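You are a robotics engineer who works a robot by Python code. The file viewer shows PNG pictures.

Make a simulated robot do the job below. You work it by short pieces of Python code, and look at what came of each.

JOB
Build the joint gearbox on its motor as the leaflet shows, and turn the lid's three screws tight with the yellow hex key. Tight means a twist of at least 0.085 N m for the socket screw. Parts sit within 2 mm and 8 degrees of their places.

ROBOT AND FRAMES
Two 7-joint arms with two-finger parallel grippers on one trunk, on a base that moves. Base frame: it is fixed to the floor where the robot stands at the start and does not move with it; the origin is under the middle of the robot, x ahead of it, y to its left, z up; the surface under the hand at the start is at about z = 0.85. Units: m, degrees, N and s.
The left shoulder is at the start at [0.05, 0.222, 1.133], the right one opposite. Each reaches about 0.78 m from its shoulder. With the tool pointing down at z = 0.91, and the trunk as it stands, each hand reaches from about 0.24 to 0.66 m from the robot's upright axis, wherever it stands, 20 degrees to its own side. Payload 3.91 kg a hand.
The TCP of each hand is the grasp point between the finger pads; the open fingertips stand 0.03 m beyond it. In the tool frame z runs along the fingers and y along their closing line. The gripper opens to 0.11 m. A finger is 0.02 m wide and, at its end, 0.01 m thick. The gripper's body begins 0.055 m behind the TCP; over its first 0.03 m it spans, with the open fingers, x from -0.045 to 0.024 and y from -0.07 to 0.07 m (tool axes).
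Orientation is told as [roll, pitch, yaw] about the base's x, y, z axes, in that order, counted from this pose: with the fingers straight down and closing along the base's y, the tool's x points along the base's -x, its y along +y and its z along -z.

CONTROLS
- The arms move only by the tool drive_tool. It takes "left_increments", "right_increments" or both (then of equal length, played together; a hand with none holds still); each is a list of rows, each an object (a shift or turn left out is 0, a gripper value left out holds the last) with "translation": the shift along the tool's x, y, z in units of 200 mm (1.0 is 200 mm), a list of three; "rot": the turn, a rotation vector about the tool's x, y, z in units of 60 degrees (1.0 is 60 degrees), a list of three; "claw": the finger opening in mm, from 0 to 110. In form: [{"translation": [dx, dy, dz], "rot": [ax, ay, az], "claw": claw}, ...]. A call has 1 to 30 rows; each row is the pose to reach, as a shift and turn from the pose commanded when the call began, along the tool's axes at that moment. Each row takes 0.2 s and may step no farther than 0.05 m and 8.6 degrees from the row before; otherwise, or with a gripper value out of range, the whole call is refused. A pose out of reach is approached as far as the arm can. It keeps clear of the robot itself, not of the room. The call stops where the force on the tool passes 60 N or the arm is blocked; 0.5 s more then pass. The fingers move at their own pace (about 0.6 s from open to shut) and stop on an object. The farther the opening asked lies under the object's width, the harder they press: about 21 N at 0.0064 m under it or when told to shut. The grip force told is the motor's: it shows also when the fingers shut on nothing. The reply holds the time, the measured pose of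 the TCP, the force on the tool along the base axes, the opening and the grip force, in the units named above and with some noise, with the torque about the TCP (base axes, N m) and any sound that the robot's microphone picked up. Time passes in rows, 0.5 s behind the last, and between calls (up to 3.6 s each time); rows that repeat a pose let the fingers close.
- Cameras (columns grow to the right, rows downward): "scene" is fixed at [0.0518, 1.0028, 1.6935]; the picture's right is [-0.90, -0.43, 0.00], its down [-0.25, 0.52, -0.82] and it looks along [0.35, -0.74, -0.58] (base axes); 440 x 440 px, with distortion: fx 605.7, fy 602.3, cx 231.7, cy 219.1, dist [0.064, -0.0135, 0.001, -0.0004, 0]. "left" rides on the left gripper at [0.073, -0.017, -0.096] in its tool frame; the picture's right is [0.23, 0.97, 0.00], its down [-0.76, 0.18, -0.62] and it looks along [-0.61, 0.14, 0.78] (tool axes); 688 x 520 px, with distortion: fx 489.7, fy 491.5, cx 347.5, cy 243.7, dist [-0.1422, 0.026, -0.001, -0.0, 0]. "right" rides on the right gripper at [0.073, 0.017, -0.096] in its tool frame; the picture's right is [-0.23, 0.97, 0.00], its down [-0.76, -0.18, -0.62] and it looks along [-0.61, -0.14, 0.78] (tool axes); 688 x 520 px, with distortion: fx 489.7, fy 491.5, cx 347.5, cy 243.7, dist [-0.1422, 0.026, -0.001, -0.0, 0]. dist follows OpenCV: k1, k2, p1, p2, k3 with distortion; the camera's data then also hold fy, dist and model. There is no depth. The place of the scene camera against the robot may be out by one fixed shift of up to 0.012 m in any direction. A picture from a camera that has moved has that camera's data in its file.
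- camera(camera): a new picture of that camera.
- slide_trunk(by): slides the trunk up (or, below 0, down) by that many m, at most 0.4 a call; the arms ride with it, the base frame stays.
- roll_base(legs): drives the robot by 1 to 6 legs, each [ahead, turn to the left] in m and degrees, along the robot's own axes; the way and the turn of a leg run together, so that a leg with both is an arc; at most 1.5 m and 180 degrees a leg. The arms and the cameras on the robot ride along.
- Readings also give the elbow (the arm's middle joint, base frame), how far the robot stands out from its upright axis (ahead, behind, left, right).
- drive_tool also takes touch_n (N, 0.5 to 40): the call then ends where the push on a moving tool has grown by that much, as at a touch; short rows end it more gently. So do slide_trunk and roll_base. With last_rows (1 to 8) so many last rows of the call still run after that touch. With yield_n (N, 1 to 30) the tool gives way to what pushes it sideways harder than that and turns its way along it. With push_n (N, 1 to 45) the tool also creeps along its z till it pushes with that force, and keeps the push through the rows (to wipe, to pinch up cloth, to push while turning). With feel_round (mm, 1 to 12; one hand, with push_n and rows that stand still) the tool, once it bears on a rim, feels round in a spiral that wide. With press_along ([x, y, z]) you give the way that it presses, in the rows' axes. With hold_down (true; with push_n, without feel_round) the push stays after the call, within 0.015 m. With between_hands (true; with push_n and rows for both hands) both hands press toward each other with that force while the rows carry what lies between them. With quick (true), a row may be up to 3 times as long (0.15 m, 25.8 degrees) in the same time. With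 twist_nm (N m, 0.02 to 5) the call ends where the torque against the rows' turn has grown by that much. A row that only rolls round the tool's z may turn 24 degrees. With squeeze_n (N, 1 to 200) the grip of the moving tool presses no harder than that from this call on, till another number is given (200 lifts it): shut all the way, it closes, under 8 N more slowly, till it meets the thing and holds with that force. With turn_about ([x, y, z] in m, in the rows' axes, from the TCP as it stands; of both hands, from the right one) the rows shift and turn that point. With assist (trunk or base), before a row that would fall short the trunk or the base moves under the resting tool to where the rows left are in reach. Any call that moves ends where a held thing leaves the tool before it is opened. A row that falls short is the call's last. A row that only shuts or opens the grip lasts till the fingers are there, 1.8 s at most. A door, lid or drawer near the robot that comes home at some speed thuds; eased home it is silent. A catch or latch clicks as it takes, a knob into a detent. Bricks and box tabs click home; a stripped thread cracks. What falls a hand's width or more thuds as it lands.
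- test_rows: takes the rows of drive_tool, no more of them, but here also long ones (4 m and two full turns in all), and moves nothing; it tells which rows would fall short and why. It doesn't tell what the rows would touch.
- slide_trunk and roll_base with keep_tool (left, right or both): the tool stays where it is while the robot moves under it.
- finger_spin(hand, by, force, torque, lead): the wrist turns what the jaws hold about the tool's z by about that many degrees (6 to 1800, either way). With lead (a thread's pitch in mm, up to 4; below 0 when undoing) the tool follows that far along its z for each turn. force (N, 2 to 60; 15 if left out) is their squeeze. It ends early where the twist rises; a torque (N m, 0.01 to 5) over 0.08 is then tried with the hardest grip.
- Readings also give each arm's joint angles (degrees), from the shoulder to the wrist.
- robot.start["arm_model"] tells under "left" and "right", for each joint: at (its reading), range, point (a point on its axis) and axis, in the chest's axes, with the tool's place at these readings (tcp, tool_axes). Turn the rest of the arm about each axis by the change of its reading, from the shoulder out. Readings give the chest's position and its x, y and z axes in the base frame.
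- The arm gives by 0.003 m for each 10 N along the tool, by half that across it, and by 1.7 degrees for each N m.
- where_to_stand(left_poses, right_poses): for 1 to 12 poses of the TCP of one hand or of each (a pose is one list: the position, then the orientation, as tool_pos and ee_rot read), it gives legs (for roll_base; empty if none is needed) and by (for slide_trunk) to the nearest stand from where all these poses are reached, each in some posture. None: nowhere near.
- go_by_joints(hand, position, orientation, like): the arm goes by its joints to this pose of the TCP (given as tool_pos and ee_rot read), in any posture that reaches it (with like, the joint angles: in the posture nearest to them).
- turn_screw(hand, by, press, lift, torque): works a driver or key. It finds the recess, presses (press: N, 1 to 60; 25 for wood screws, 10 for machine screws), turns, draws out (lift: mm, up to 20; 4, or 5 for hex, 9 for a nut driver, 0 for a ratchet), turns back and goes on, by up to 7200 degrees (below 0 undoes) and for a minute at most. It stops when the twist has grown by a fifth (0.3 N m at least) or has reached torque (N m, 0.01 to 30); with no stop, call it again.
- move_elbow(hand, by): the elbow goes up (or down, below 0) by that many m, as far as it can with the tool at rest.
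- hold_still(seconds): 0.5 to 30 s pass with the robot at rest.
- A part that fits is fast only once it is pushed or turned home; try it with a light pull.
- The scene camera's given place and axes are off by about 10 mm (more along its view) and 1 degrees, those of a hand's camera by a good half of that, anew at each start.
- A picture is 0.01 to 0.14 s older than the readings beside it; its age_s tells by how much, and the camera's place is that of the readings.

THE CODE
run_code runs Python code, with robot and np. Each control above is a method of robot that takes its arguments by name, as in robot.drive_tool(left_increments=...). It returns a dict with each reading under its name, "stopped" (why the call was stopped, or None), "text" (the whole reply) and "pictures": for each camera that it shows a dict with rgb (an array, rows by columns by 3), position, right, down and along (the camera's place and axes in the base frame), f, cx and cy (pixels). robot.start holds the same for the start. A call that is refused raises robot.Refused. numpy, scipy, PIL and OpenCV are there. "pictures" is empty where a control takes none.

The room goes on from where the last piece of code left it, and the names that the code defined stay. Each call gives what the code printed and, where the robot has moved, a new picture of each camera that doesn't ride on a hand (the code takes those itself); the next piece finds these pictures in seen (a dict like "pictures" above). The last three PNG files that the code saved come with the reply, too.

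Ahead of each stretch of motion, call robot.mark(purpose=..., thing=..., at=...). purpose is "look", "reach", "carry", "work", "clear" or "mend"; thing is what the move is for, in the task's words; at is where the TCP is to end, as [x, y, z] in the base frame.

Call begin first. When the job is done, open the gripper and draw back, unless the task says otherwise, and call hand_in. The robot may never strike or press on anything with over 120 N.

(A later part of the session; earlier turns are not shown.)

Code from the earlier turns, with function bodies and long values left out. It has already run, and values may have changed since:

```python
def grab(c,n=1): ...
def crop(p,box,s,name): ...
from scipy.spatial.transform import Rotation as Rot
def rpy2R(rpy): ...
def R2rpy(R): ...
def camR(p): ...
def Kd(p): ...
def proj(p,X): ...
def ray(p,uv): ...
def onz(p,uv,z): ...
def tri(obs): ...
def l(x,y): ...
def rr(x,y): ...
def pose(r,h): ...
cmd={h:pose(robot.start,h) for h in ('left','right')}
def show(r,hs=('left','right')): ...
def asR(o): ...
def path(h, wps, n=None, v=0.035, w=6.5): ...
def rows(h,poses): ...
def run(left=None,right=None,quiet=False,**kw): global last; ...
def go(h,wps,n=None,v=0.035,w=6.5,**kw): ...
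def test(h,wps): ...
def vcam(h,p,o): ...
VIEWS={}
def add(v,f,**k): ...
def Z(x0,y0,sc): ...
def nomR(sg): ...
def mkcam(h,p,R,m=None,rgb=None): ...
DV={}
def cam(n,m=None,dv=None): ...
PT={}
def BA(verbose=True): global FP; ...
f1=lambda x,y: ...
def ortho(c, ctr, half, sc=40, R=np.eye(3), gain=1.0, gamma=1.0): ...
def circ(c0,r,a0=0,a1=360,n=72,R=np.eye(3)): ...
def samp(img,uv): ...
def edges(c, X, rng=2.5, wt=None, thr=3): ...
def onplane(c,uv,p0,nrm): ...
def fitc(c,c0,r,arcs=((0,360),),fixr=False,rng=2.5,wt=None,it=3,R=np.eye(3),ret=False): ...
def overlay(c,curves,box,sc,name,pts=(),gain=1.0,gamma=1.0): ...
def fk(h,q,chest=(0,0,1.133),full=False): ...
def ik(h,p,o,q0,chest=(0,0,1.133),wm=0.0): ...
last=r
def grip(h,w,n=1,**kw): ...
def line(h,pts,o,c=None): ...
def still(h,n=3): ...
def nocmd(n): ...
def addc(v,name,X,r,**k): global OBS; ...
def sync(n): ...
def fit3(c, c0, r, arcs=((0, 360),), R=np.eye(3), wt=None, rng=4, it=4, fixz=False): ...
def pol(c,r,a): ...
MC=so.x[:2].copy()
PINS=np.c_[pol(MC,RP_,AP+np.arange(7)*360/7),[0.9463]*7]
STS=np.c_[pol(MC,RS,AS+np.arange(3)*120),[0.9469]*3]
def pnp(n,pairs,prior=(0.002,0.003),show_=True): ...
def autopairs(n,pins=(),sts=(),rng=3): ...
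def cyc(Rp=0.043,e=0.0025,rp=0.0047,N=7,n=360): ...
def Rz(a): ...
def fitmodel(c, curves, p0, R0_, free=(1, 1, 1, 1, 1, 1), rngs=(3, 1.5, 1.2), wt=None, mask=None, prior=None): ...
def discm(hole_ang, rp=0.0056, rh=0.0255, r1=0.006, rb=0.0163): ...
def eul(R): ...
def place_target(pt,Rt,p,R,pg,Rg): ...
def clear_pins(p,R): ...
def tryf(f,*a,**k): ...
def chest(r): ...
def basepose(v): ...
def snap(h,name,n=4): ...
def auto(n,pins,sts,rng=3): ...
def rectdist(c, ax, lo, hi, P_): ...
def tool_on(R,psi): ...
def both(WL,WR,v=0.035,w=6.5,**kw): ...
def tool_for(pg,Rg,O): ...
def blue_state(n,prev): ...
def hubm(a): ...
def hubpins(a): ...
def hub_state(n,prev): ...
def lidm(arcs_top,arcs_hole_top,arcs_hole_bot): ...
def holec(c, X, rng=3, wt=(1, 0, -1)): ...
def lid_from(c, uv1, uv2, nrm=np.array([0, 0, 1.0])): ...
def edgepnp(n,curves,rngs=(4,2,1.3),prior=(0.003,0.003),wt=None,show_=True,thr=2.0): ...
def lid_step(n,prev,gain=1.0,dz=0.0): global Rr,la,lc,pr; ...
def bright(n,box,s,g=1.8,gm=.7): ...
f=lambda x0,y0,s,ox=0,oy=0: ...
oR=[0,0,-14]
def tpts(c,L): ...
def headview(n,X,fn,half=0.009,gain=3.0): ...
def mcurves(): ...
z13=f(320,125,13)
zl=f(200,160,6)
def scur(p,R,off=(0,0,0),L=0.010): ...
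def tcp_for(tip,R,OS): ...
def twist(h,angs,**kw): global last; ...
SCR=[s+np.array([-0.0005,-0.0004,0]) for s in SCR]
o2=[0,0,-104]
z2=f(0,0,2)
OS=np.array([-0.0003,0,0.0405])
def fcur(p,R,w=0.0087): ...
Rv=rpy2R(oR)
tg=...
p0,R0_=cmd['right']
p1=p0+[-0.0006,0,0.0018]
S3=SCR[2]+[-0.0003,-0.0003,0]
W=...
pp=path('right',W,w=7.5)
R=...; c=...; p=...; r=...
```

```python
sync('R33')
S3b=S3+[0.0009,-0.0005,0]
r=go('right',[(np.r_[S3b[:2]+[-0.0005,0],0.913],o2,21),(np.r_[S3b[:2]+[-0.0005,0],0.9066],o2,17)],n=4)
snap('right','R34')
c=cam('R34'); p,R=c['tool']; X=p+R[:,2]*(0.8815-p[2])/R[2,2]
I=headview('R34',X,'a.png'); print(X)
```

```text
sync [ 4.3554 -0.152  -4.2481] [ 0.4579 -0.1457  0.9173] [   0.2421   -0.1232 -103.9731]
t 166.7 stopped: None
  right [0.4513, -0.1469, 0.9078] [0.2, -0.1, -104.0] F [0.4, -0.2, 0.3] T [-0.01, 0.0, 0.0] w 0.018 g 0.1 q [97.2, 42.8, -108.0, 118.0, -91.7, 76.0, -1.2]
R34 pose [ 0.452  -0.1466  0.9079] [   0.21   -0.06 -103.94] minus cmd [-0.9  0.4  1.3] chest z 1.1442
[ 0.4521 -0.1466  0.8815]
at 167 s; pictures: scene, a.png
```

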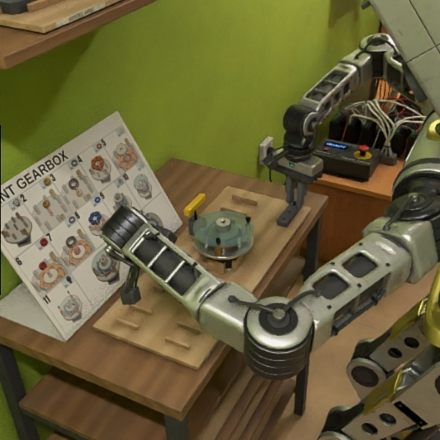

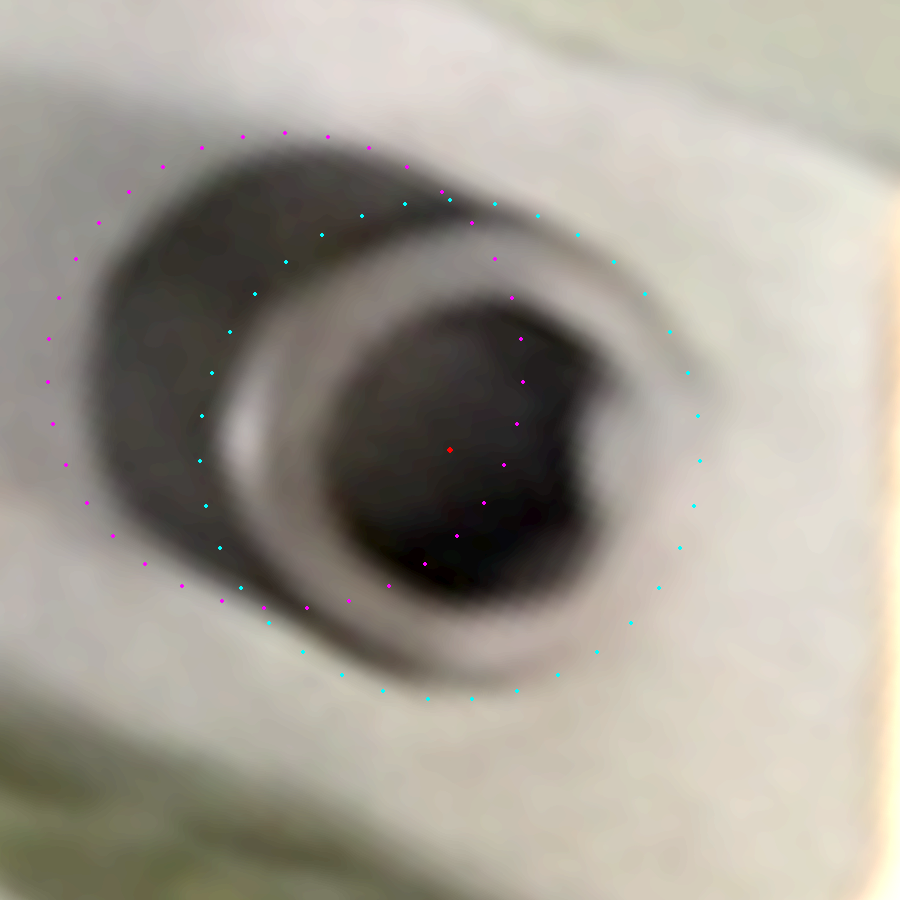

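```python
p0,R0_=cmd['right']; p0=p0+[0,-0.0003,-0.0012]
r=run(right=[(p0,R0_,14),(p0,R0_,0),(p0,R0_,0)])
snap('right','R35',1)
p0=p0; 
robot.mark(purpose='carry',thing='third socket screw',at=list(STS[0]+[0,0,0.041]))
LC=STS[0]+[0.0003,0.0,0]
W=[(np.r_[p0[:2],0.945],[0,0,-100],0),([0.478,-0.09,1.003],[0,0,-68],0),([0.555,0.06,1.022],[0,0,-26],0),(np.r_[LC[:2],1.012],oR,0),(np.r_[LC[:2],0.999],oR,0)]
save=cmd['right']; cmd['right']=(p0+np.array([0,0,0.016]),R0_)
pp=path('right',W,w=7.5); cmd['right']=save
pp=[(p0+[0,0,0.003],R0_,0),(p0+[0,0,0.010],R0_,0)]+pp
print(len(pp)); print(np.array([np.r_[a[0],R2rpy(a[1])[2]] for a in pp]).round(4))
t=robot.test_rows(right_increments=rows('right',pp)); print(t['text'])
if 0.007<last['right_width']<0.0105 and 'every row' in t['text']:
    r=run(right=pp)
    snap('right','R36'); snap('left','L55')
    bright('R36',(0,0,688,420),2,1.3,.8).save('a.png')
    bright('L55',(360,240,420,320),13,1.6,.8).save('b.png')
    bright('R36',(320,125,390,220),13,2,.8).save('c.png')
```

```text
t 167.6 stopped: None
  right [0.4535, -0.1471, 0.908] [0.2, 0.0, -104.0] F [-0.4, 0.9, 2.5] T [0.04, 0.04, -0.04] w 0.0087 g 21.2 q [97.2, 43.0, -108.0, 117.9, -91.7, 76.0, -1.6]
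R35 pose [ 0.4532 -0.1473  0.9078] [   0.18    0.02 -103.94] minus cmd [ 0.3 -0.   2.4] chest z 1.1442
18
[[   0.4529   -0.1473    0.9084 -104.    ]
 [   0.4529   -0.1473    0.9154 -104.    ]
 [   0.4529   -0.1473    0.9274 -103.1271]
 [   0.4529   -0.1473    0.9435 -100.4034]
 [   0.4539   -0.1449    0.9594  -95.2648]
 [   0.4582   -0.1348    0.9761  -88.1156]
 [   0.4649   -0.1194    0.9892  -80.5328]
 [   0.4727   -0.1016    0.9987  -72.8849]
 [   0.481    -0.0836    1.0049  -65.4672]
 [   0.4922   -0.0609    1.0099  -58.1357]
 [   0.506    -0.0338    1.0144  -50.8042]
 [   0.5212   -0.0046    1.018   -43.4728]
 [   0.5365    0.0244    1.0206  -36.1413]
 [   0.5503    0.051     1.0219  -28.8098]
 [   0.5632    0.076     1.0206  -20.4774]
 [   0.5717    0.0923    1.0148  -14.4976]
 [   0.5724    0.0936    1.0055  -14.    ]
 [   0.5724    0.0936    0.999   -14.    ]]
every row is in reach
t 171.6 stopped: None
  right [0.5721, 0.0945, 1.0] [0.1, 0.1, -14.0] F [-0.1, 0.0, -0.6] T [0.0, 0.01, -0.03] w 0.0079 g 21.2 q [98.7, -10.4, -94.8, 50.7, -79.2, 90.4, -105.0]
R36 pose [0.5721 0.0948 1.0005] [  0.11   0.06 -14.06] minus cmd [-0.3  1.2  1.5] chest z 1.1427
L55 pose [0.5243 0.3068 0.9941] [  5.03 -34.78 -98.77] minus cmd [-0.7 -0.2  0.1] chest z 1.1427
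at 172 s; pictures: scene, a.png, b.png, c.png
```

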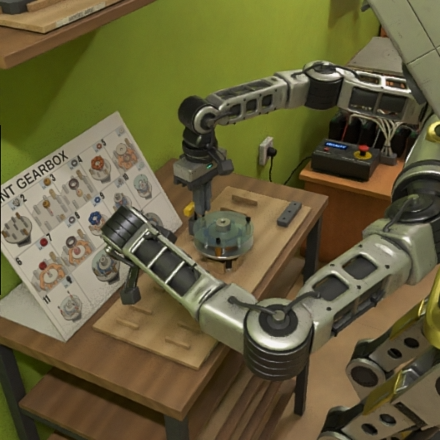

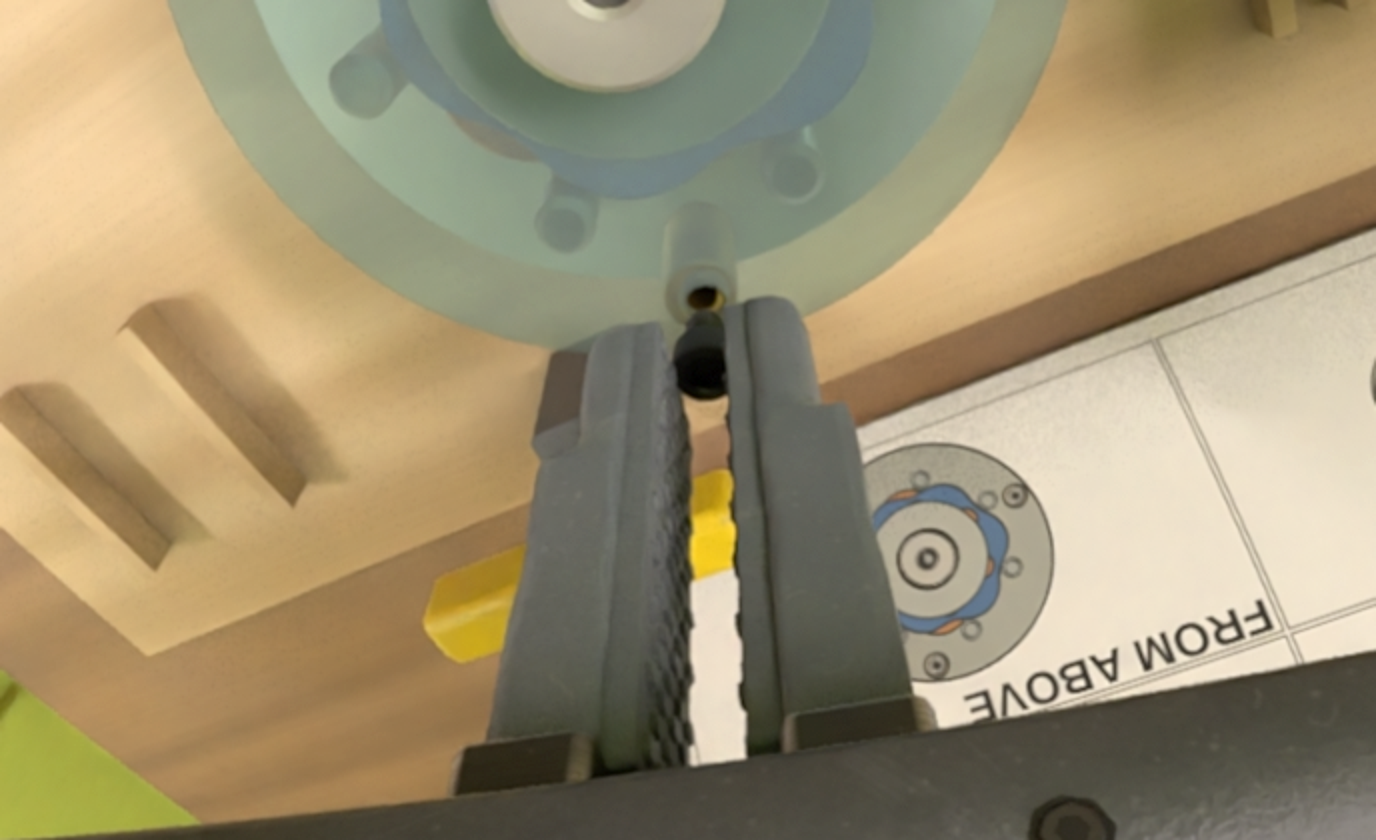

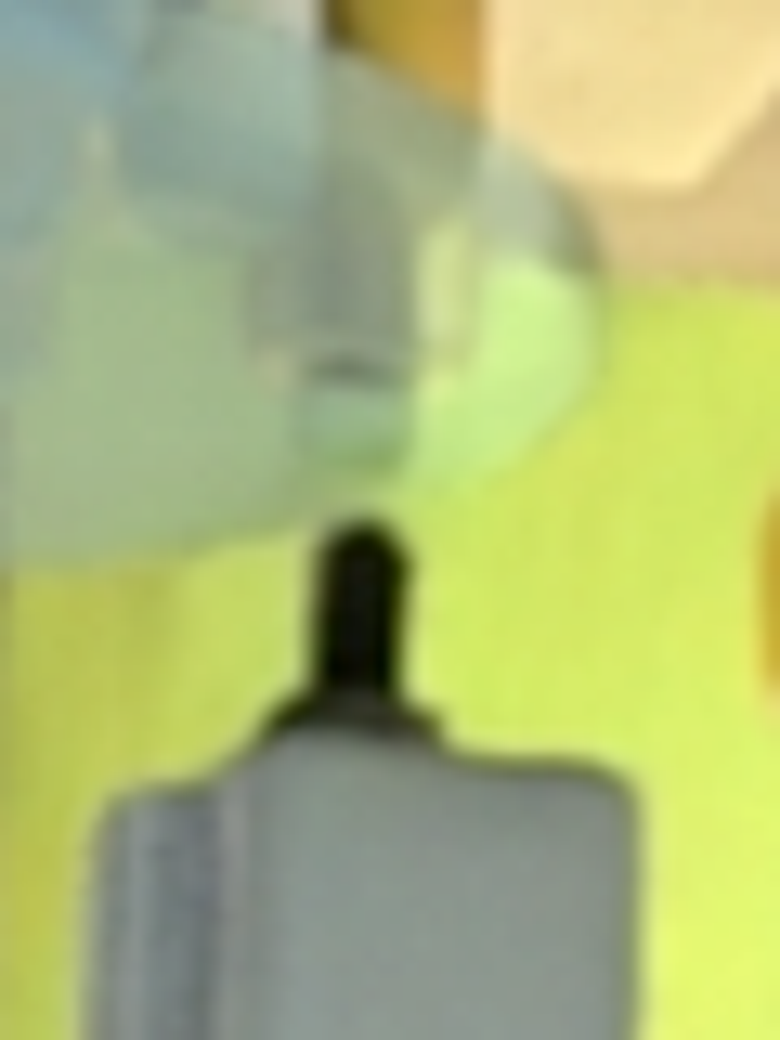

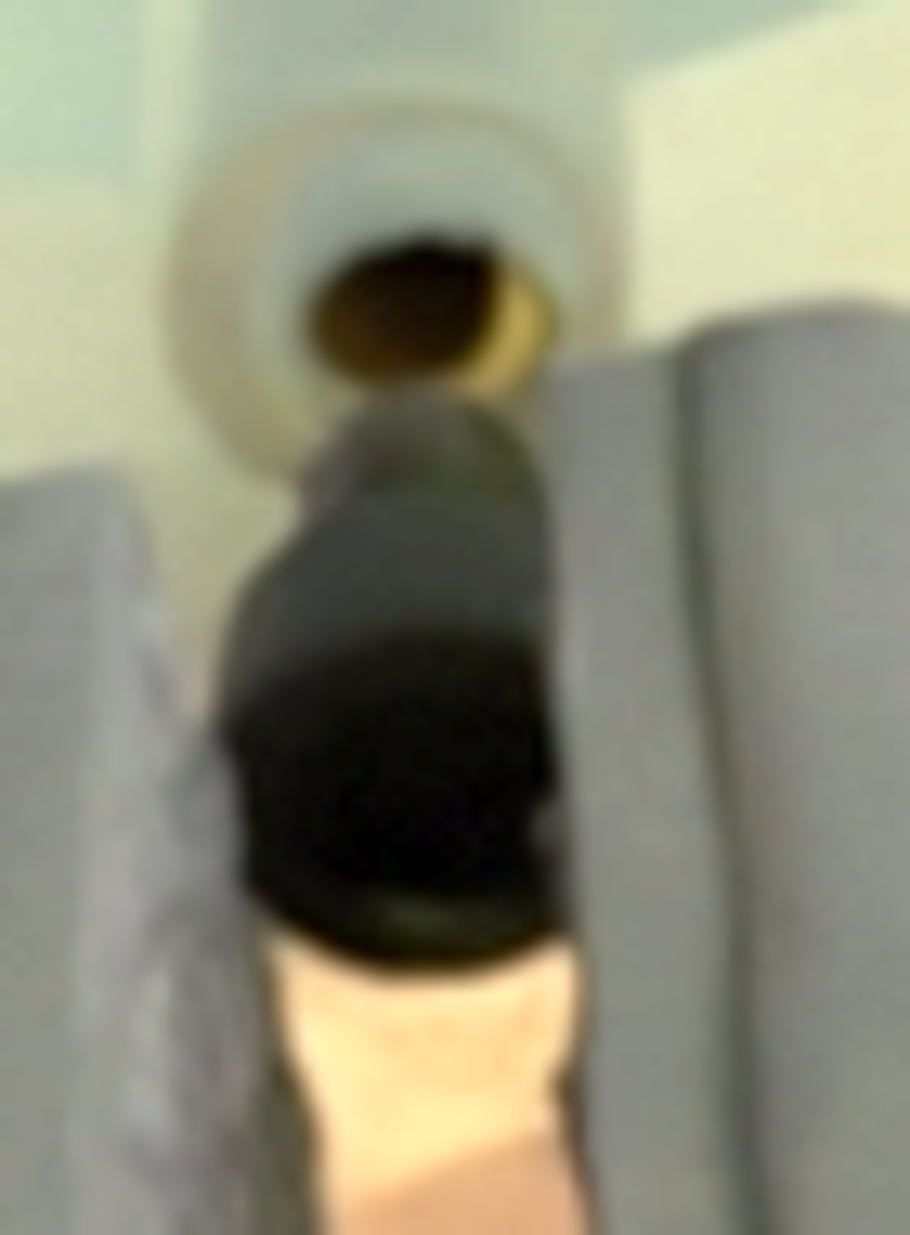

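```python
c=pnp('R36',[(STS[0],z13(397,290))]*3+[(PINS[6],z2(565,223)),(PINS[0],z2(793,171)),(PINS[5],z2(362,84))],prior=(0.003,0.0012))
zc=f(360,240,13)
cl=pnp('L55',[(STS[0],zc(358,366))]*3+[(STS[1],zl(514,432)),(np.r_[MC[:2],0.9672],zl(659,761))],prior=(0.003,0.0012))
p,R=c['tool']
lc=onz(c,z13(436,350),0.9469+0.0043); print('lid hole C',(lc-STS[0])*1e3)
off=(0,0,0.004)
cur=[circ(STS[0],0.006,n=36),circ(STS[0],0.0028,n=24),circ(lc,0.0033,n=24)]+scur(p,R,off)
overlay(c,cur,(320,125,390,220),13,'a.png',gain=2,gamma=.8)
overlay(cl,cur+fcur(p,R,0.0079),(360,240,420,320),13,'b.png',gain=1.6,gamma=.8)
print((p+R@(np.array(off)+[0,0,0.0405])-STS[0])*1e3)
```

```text
R36 pnp [0.5729 0.0938 1.0001] [  0.1    0.08 -14.04] res [-0.1 -0.9 -0.1 -0.9 -0.1 -0.9  0.3  1.2  1.3  1.9 -0.6  0.4] rd-true [-0.8  0.7 -0.1]
L55 pnp [0.5254 0.3091 0.9933] [  5.04 -34.79 -98.79] res [ 0.  -0.   0.  -0.   0.  -0.   0.5 -0.3 -0.7  0.8] rd-true [-1.8 -1.8  1.1]
lid hole C [0.2474 0.9698 4.3   ]
[0.8    0.2989 8.6899]
at 172 s; pictures: a.png, b.png
```

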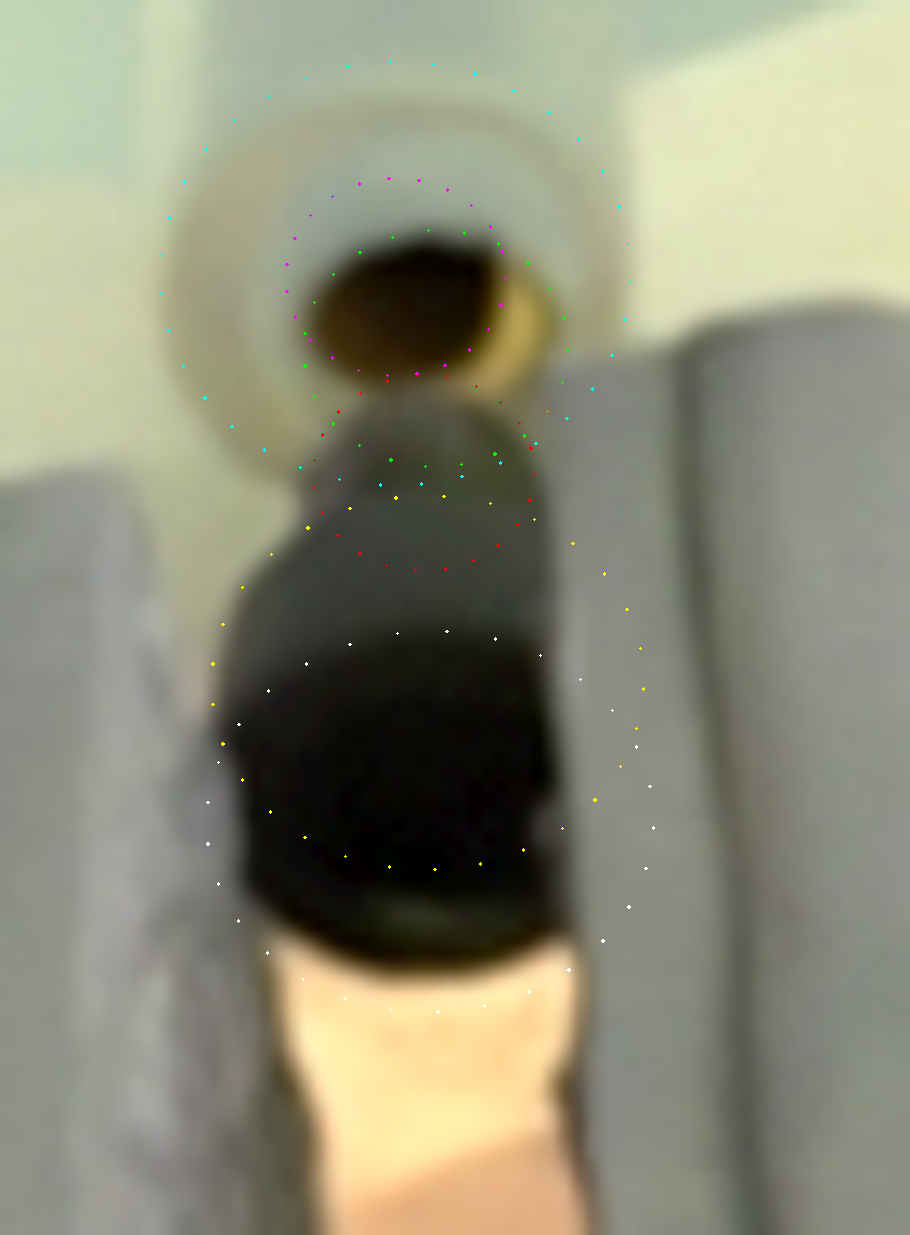

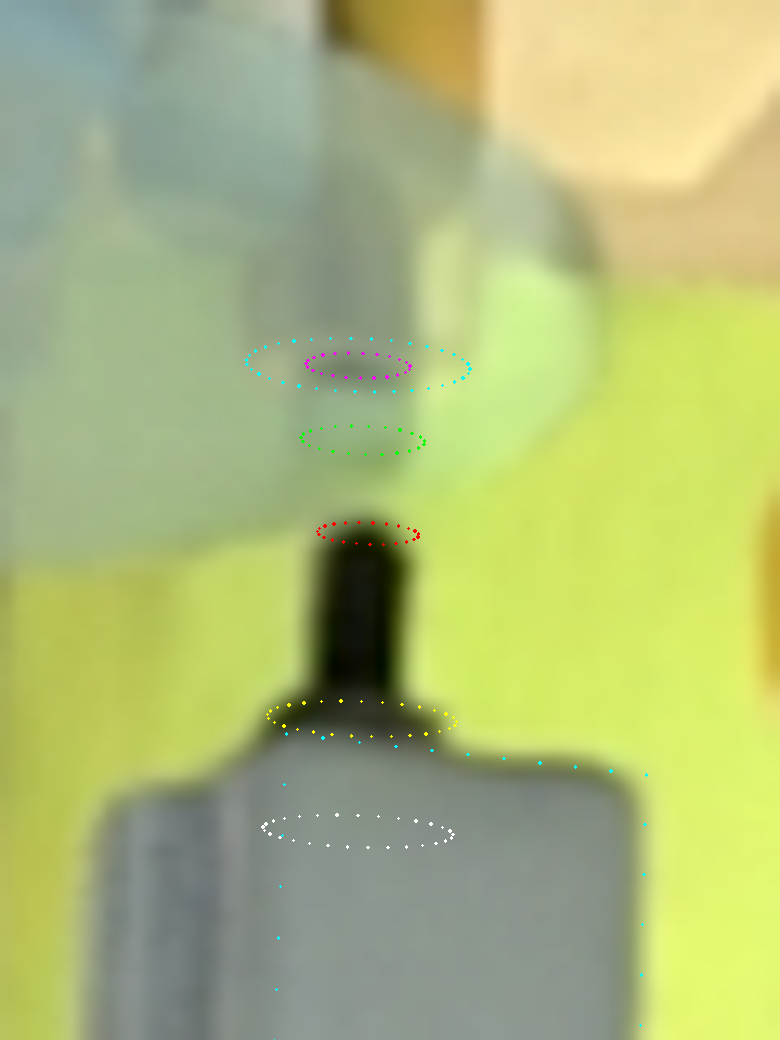

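```python
c=cam('R36'); p,R=c['tool']; cmd['right']=(p+np.array([-0.0003,0,0]),R)
OS3=np.array([0,0,0.0445])
tg=[STS[0]+[0.0001,0.0006,0.006],STS[0]+[0.0001,0.0005,0.004],STS[0]+[0.0,0.0003,0.002],STS[0]+[0.0,0.0001,-0.0005],STS[0]+[0,0,-0.003],STS[0]+[0,0,-0.005]]
r=run(right=[(tcp_for(t,R,OS3),R,0) for t in tg],touch_n=4)
snap('right','R37'); snap('left','L56')
bright('R37',(320,125,390,220),13,2,.8).save('a.png')
bright('L56',(360,240,420,320),13,1.6,.8).save('b.png')
```

```text
t 173.3 stopped: stopped in row 6 (right hand): the force on the tool changed by as much as was asked; the commanded pose now lies on the row's line, as far along as the tool got
  right [0.5724, 0.093, 0.9921] [0.2, 0.1, -14.1] F [1.1, -0.3, -0.2] T [0.01, 0.0, -0.01] w 0.0077 g 21.1 q [97.9, -10.1, -95.3, 51.3, -79.7, 89.5, -104.8]
R37 pose [0.5723 0.0938 0.9923] [  0.23   0.1  -14.11] minus cmd [-0.1  0.8  0.2] chest z 1.1422
L56 pose [0.5242 0.3068 0.9936] [  4.99 -34.79 -98.75] minus cmd [-0.8 -0.2 -0.4] chest z 1.1422
at 173 s; pictures: scene, a.png, b.png
```

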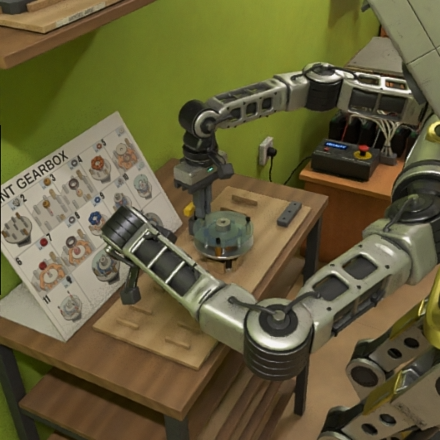

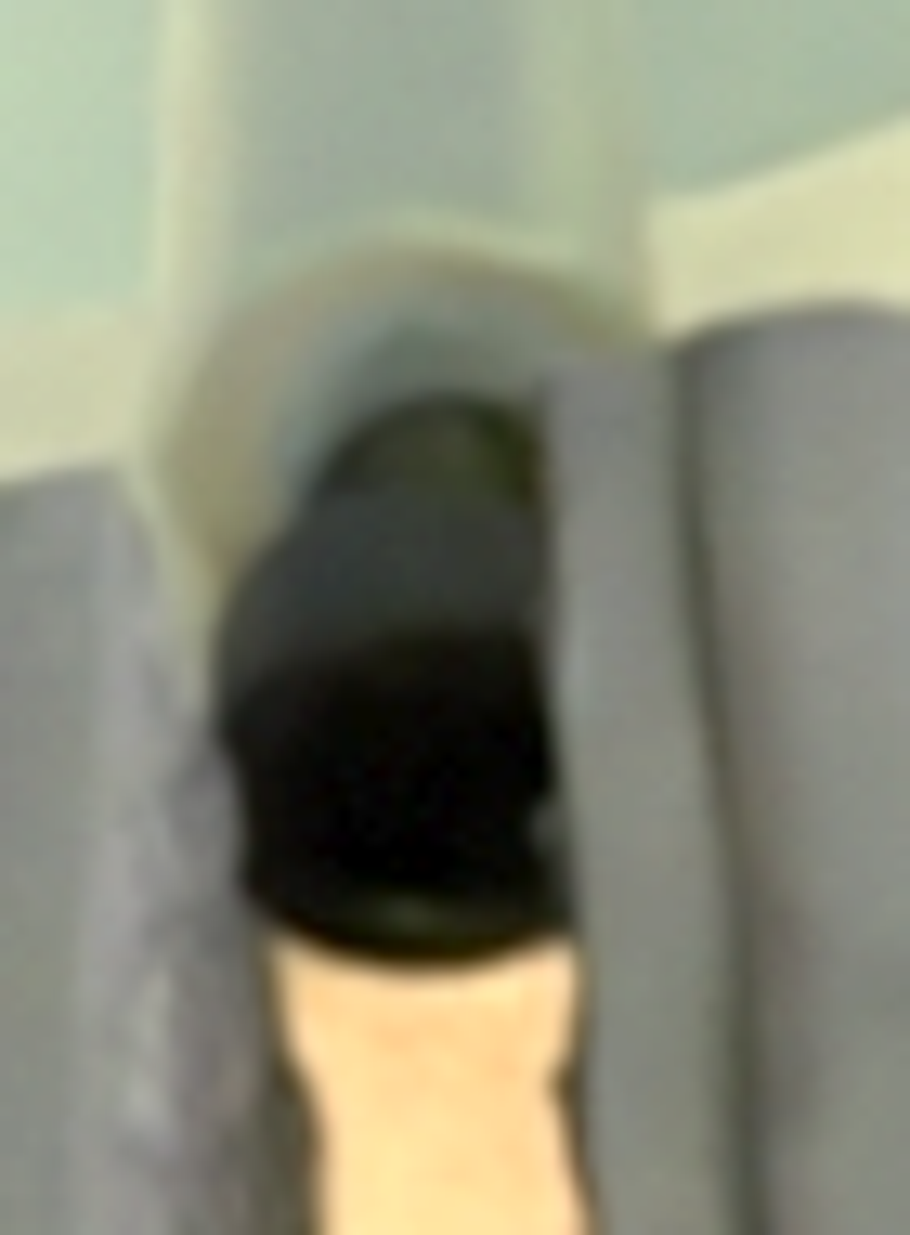

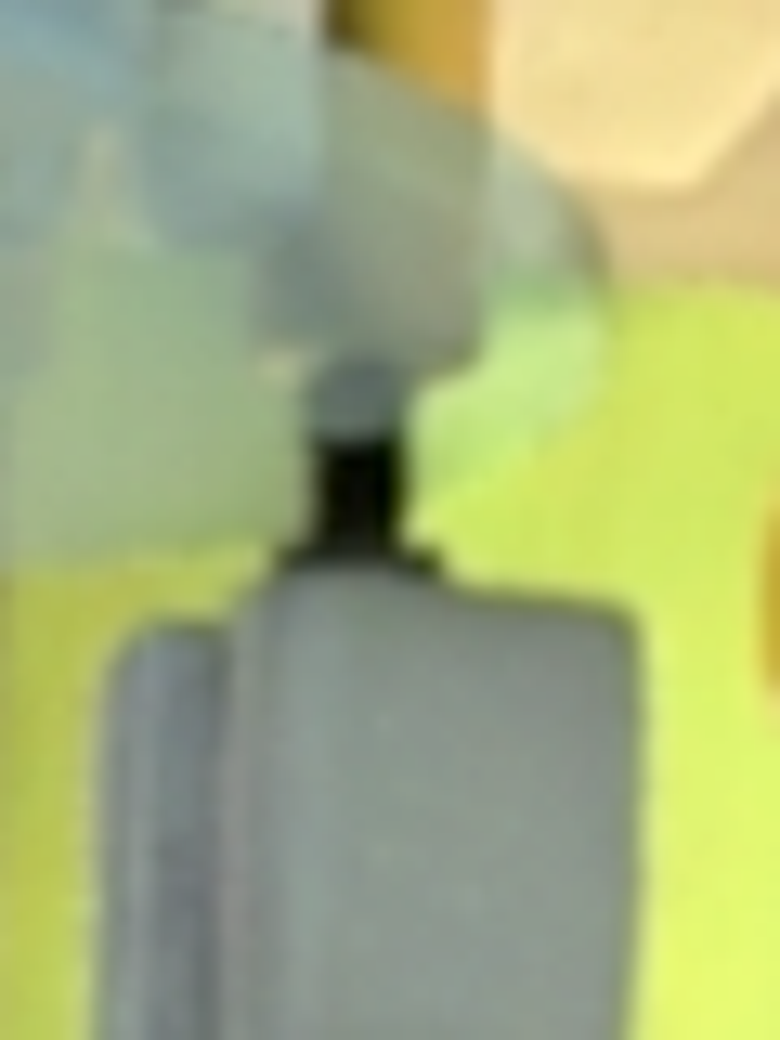

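```python
robot.mark(purpose='work',thing='third socket screw',at=list(cmd['right'][0]-[0,0,0.001]))
r=twist('right',[0,8,24,46,68,90,112,134,156,174,180],push_n=4,turn_about=[0,0,0.035])
snap('right','R38'); snap('left','L57')
bright('R38',(320,125,390,220),13,2,.8).save('a.png')
bright('L57',(360,240,420,320),13,1.6,.8).save('b.png')
bright('R38',(0,0,688,420),2,1.3,.8).save('c.png')
```

```text
t 176.0 stopped: None
  right [0.5701, 0.0942, 0.9909] [0.0, 0.0, 165.9] F [-0.8, 2.3, 4.0] T [0.1, 0.07, -0.04] w 0.0077 g 21.3 q [101.4, -10.8, -102.4, 51.2, -72.1, 86.1, 74.3]
['stands out: [0.587, 0.293, 0.555, 0.293]', 'chest position: [0.0786, 0.0008, 1.1424]', 'chest axes: [[1.0, 0.0015, 0.0004], [-0.0015, 1.0, -0.0003], [-0.0004, 0.0003, 1.0]]']
R38 pose [0.5706 0.0946 0.9911] [  0.01   0.01 165.93] minus cmd [0.5 0.4 0.2] chest z 1.1422
L57 pose [0.5241 0.307  0.994 ] [  5.05 -34.78 -98.78] minus cmd [-0.9  0.   0. ] chest z 1.1422
at 176 s; pictures: scene, a.png, b.png, c.png
```

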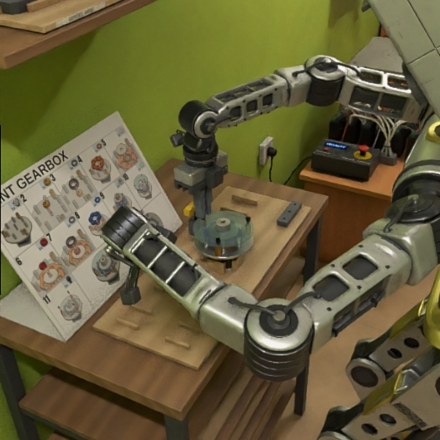

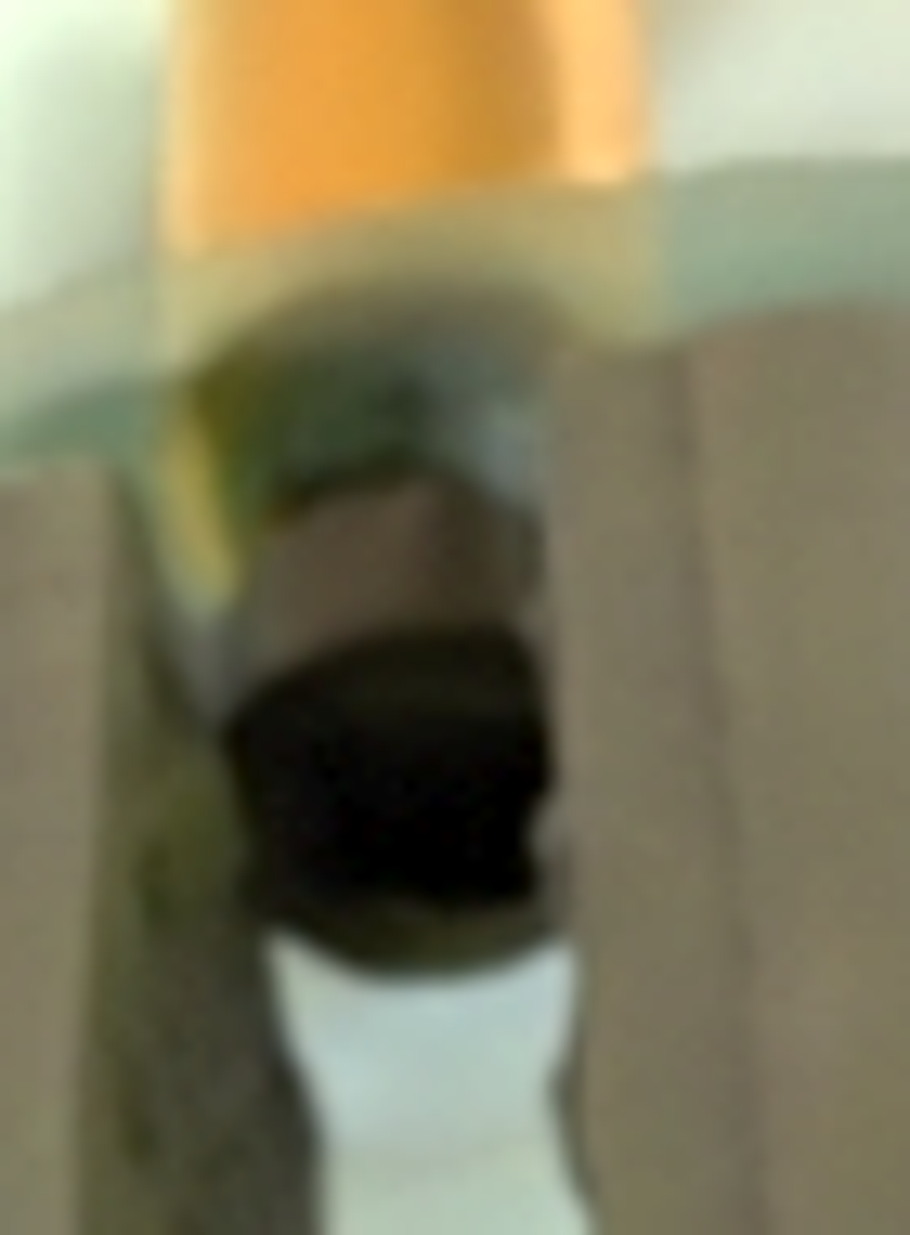

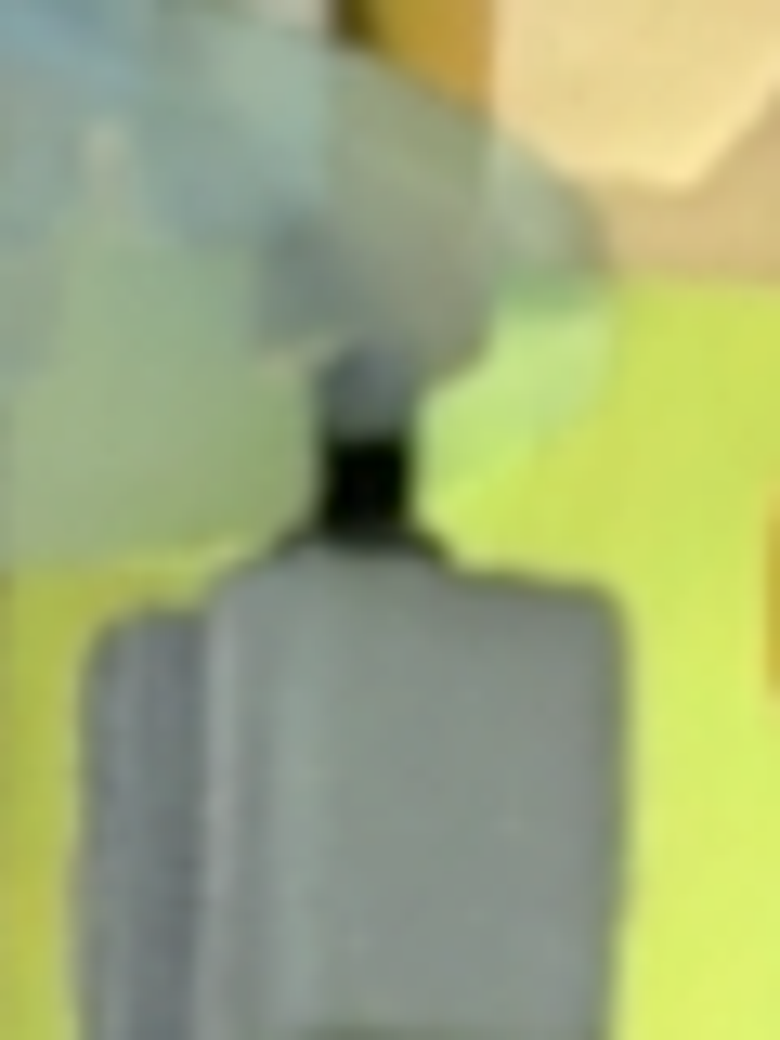

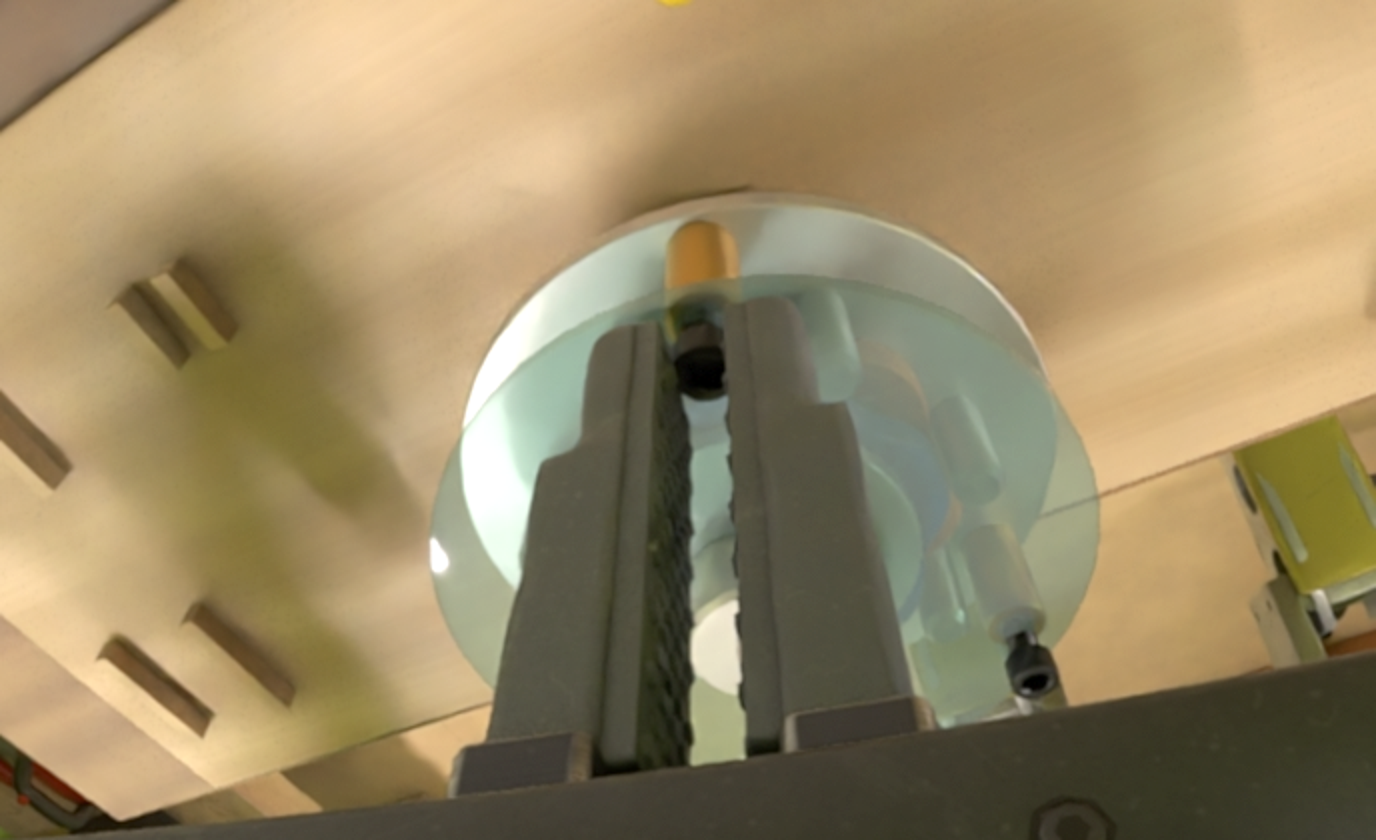

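```python
def boxcur(cx,cy,zt,L,W,H,yaw,n=14):
    Rb=Rot.from_euler('z',yaw,degrees=True).as_matrix(); P_=[]
    cs=[np.array([sx*W/2,sy*L/2,-sz*H]) for sx in(-1,1) for sy in(-1,1) for sz in(0,1)]
    for i,a_ in enumerate(cs):
        for b_ in cs[i+1:]:
            if (np.abs(a_-b_)>1e-9).sum()==1: P_.append(np.linspace(a_,b_,n if abs(a_[1]-b_[1])<1e-9 else 3*n))
    return np.vstack(P_)@Rb.T+[cx,cy,zt]
KH=np.array([0.6225,0.0394,0.9005]); print(PT['keyH'])
cur=[boxcur(0.6225,0.0394,0.9465,0.074,0.014,0.014,0),np.linspace(KH,KH+[0,0,0.04],20)]
overlay(cam('R21'),cur,(310,270,490,400),7,'a.png')
DV['L44']=DV['L45']+np.r_[VIEWS['L45']['bp'][0]-VIEWS['L44']['bp'][0],0,0,0]
overlay(cam('L44'),cur,(405,215,475,305),12,'b.png')
overlay(cam('R36'),cur,(200,200,390,345),7,'c.png')
```

```text
[0.6213 0.0399 0.902 ]
at 176 s; pictures: a.png, b.png, c.png
```

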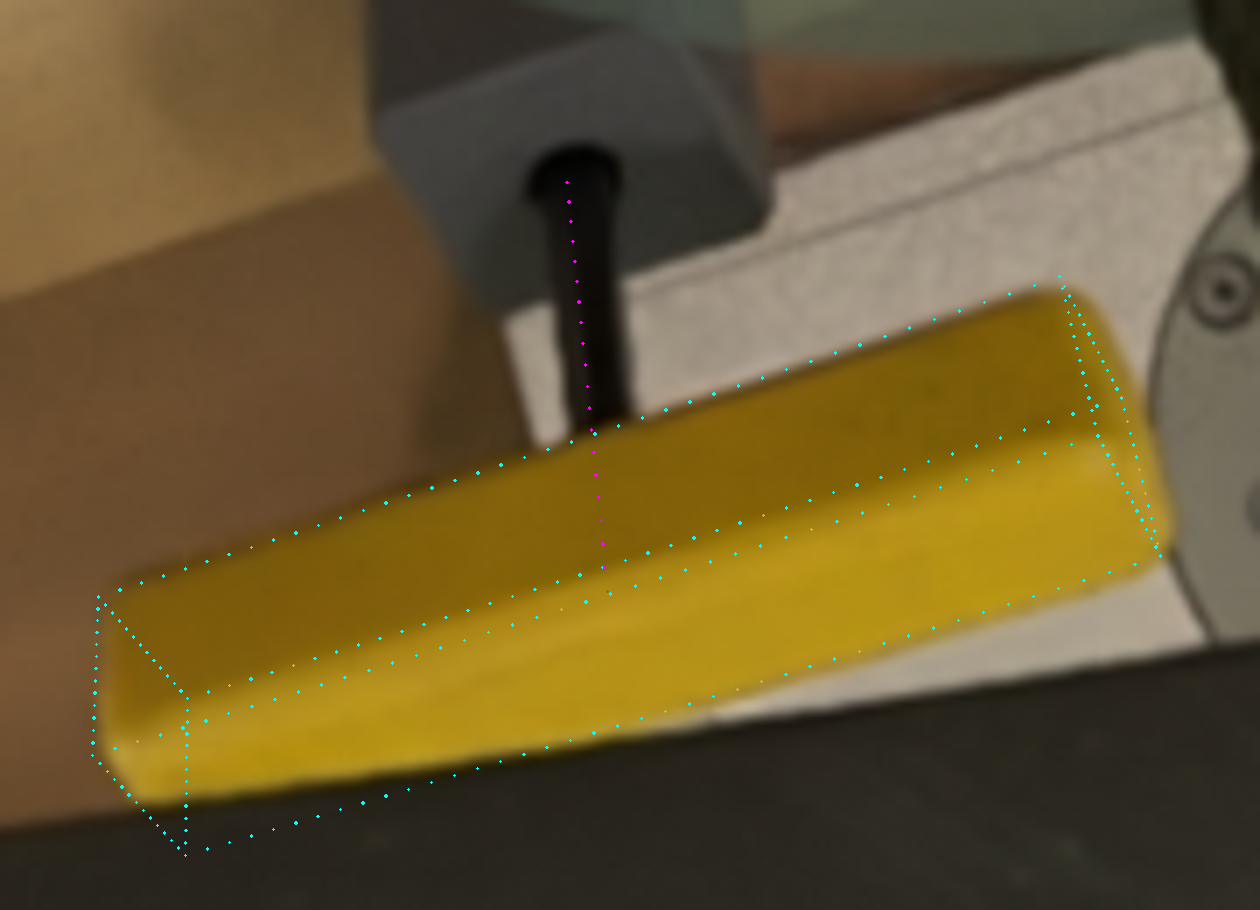

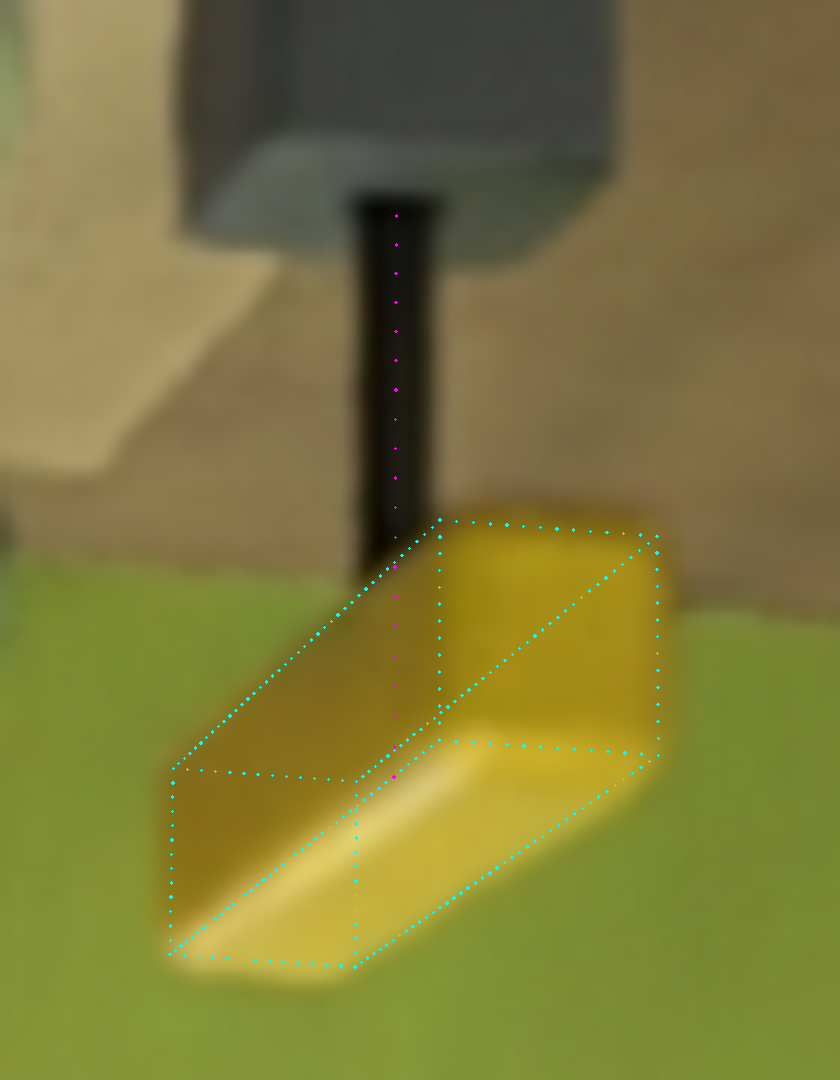

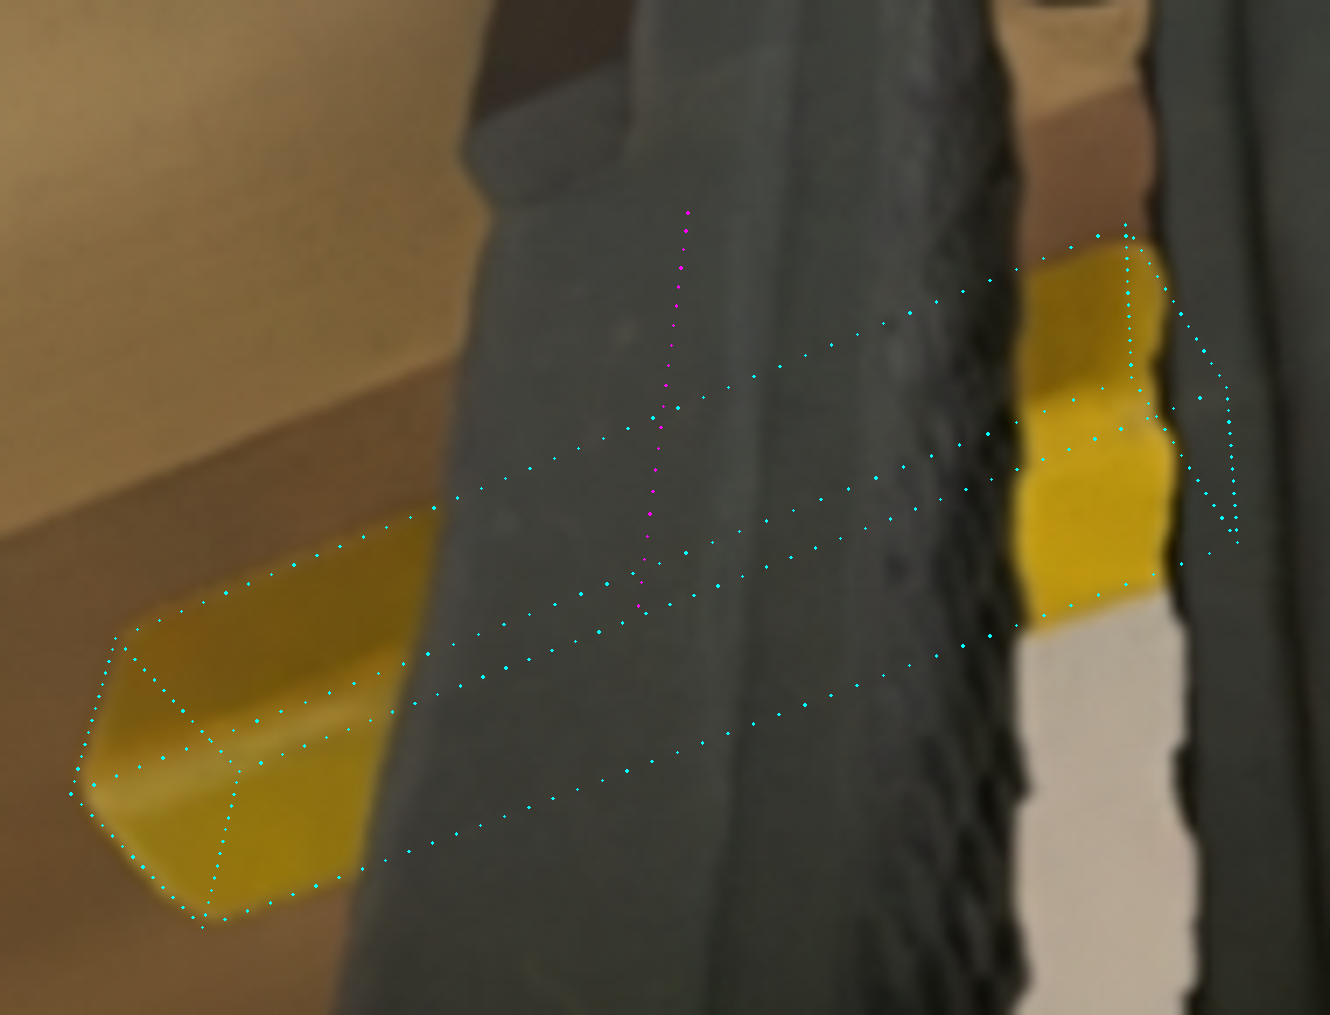

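```python
p0,R0_=cmd['right']; p1=p0+[0,0.0003,0.0016]
robot.mark(purpose='clear',thing='third socket screw',at=list(p1+[0,0,0.015]))
r=run(right=[(p1,R0_,22)])
KC=np.array([0.6225,0.0400,0.9395]); oK=[0,0,-90]
robot.mark(purpose='reach',thing='yellow hex key',at=list(KC+[0,0,0.003]))
W=[(p1+[0.001,-0.001,0.016],[0,0,178],26),([0.598,0.066,1.012],[0,0,220],36),([0.620,0.042,1.002],[0,0,260],38),([0.6215,0.040,0.990],oK,38)]
pp=path('right',W,w=8); print(len(pp))
t=robot.test_rows(right_increments=rows('right',pp)); print(t['text'])
if 'every row' in t['text']:
    r=run(right=pp)
    snap('right','R39'); snap('left','L58')
    cur=[boxcur(0.6225,0.040,0.9472,0.075,0.015,0.015,0),np.linspace(KH,KH+[0,0,0.04],20)]+[circ(s+[0,0,0.0165],0.005,n=24) for s in STS]+[circ(s,0.006,n=24) for s in STS]
    overlay(cam('R39'),cur,(0,0,688,420),2,'a.png',gain=1.2)
    bright('L58',(200,160,500,340),4.5,1.3,.8).save('b.png')
```

```text
t 176.5 stopped: None
  right [0.5702, 0.0938, 0.9907] [-0.1, -0.1, 165.8] F [0.7, 0.4, -0.6] T [0.01, -0.01, 0.01] w 0.022 g 0.1 q [101.5, -10.7, -102.4, 51.4, -72.1, 86.0, 74.5]
16
every row is in reach
t 180.3 stopped: None
  right [0.6224, 0.0388, 0.9908] [-0.3, -0.1, -89.8] F [0.2, -0.4, 0.4] T [0.02, 0.01, -0.02] w 0.0378 g 0.1 q [97.3, -7.0, -97.5, 42.5, -78.8, 89.9, -41.1]
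R39 pose [0.6222 0.0394 0.99  ] [ -0.24  -0.08 -89.79] minus cmd [ 0.7 -0.6  0. ] chest z 1.1422
L58 pose [0.5243 0.3068 0.9939] [  5.03 -34.75 -98.77] minus cmd [-0.7 -0.2 -0.1] chest z 1.1422
at 180 s; pictures: scene, a.png, b.png
```

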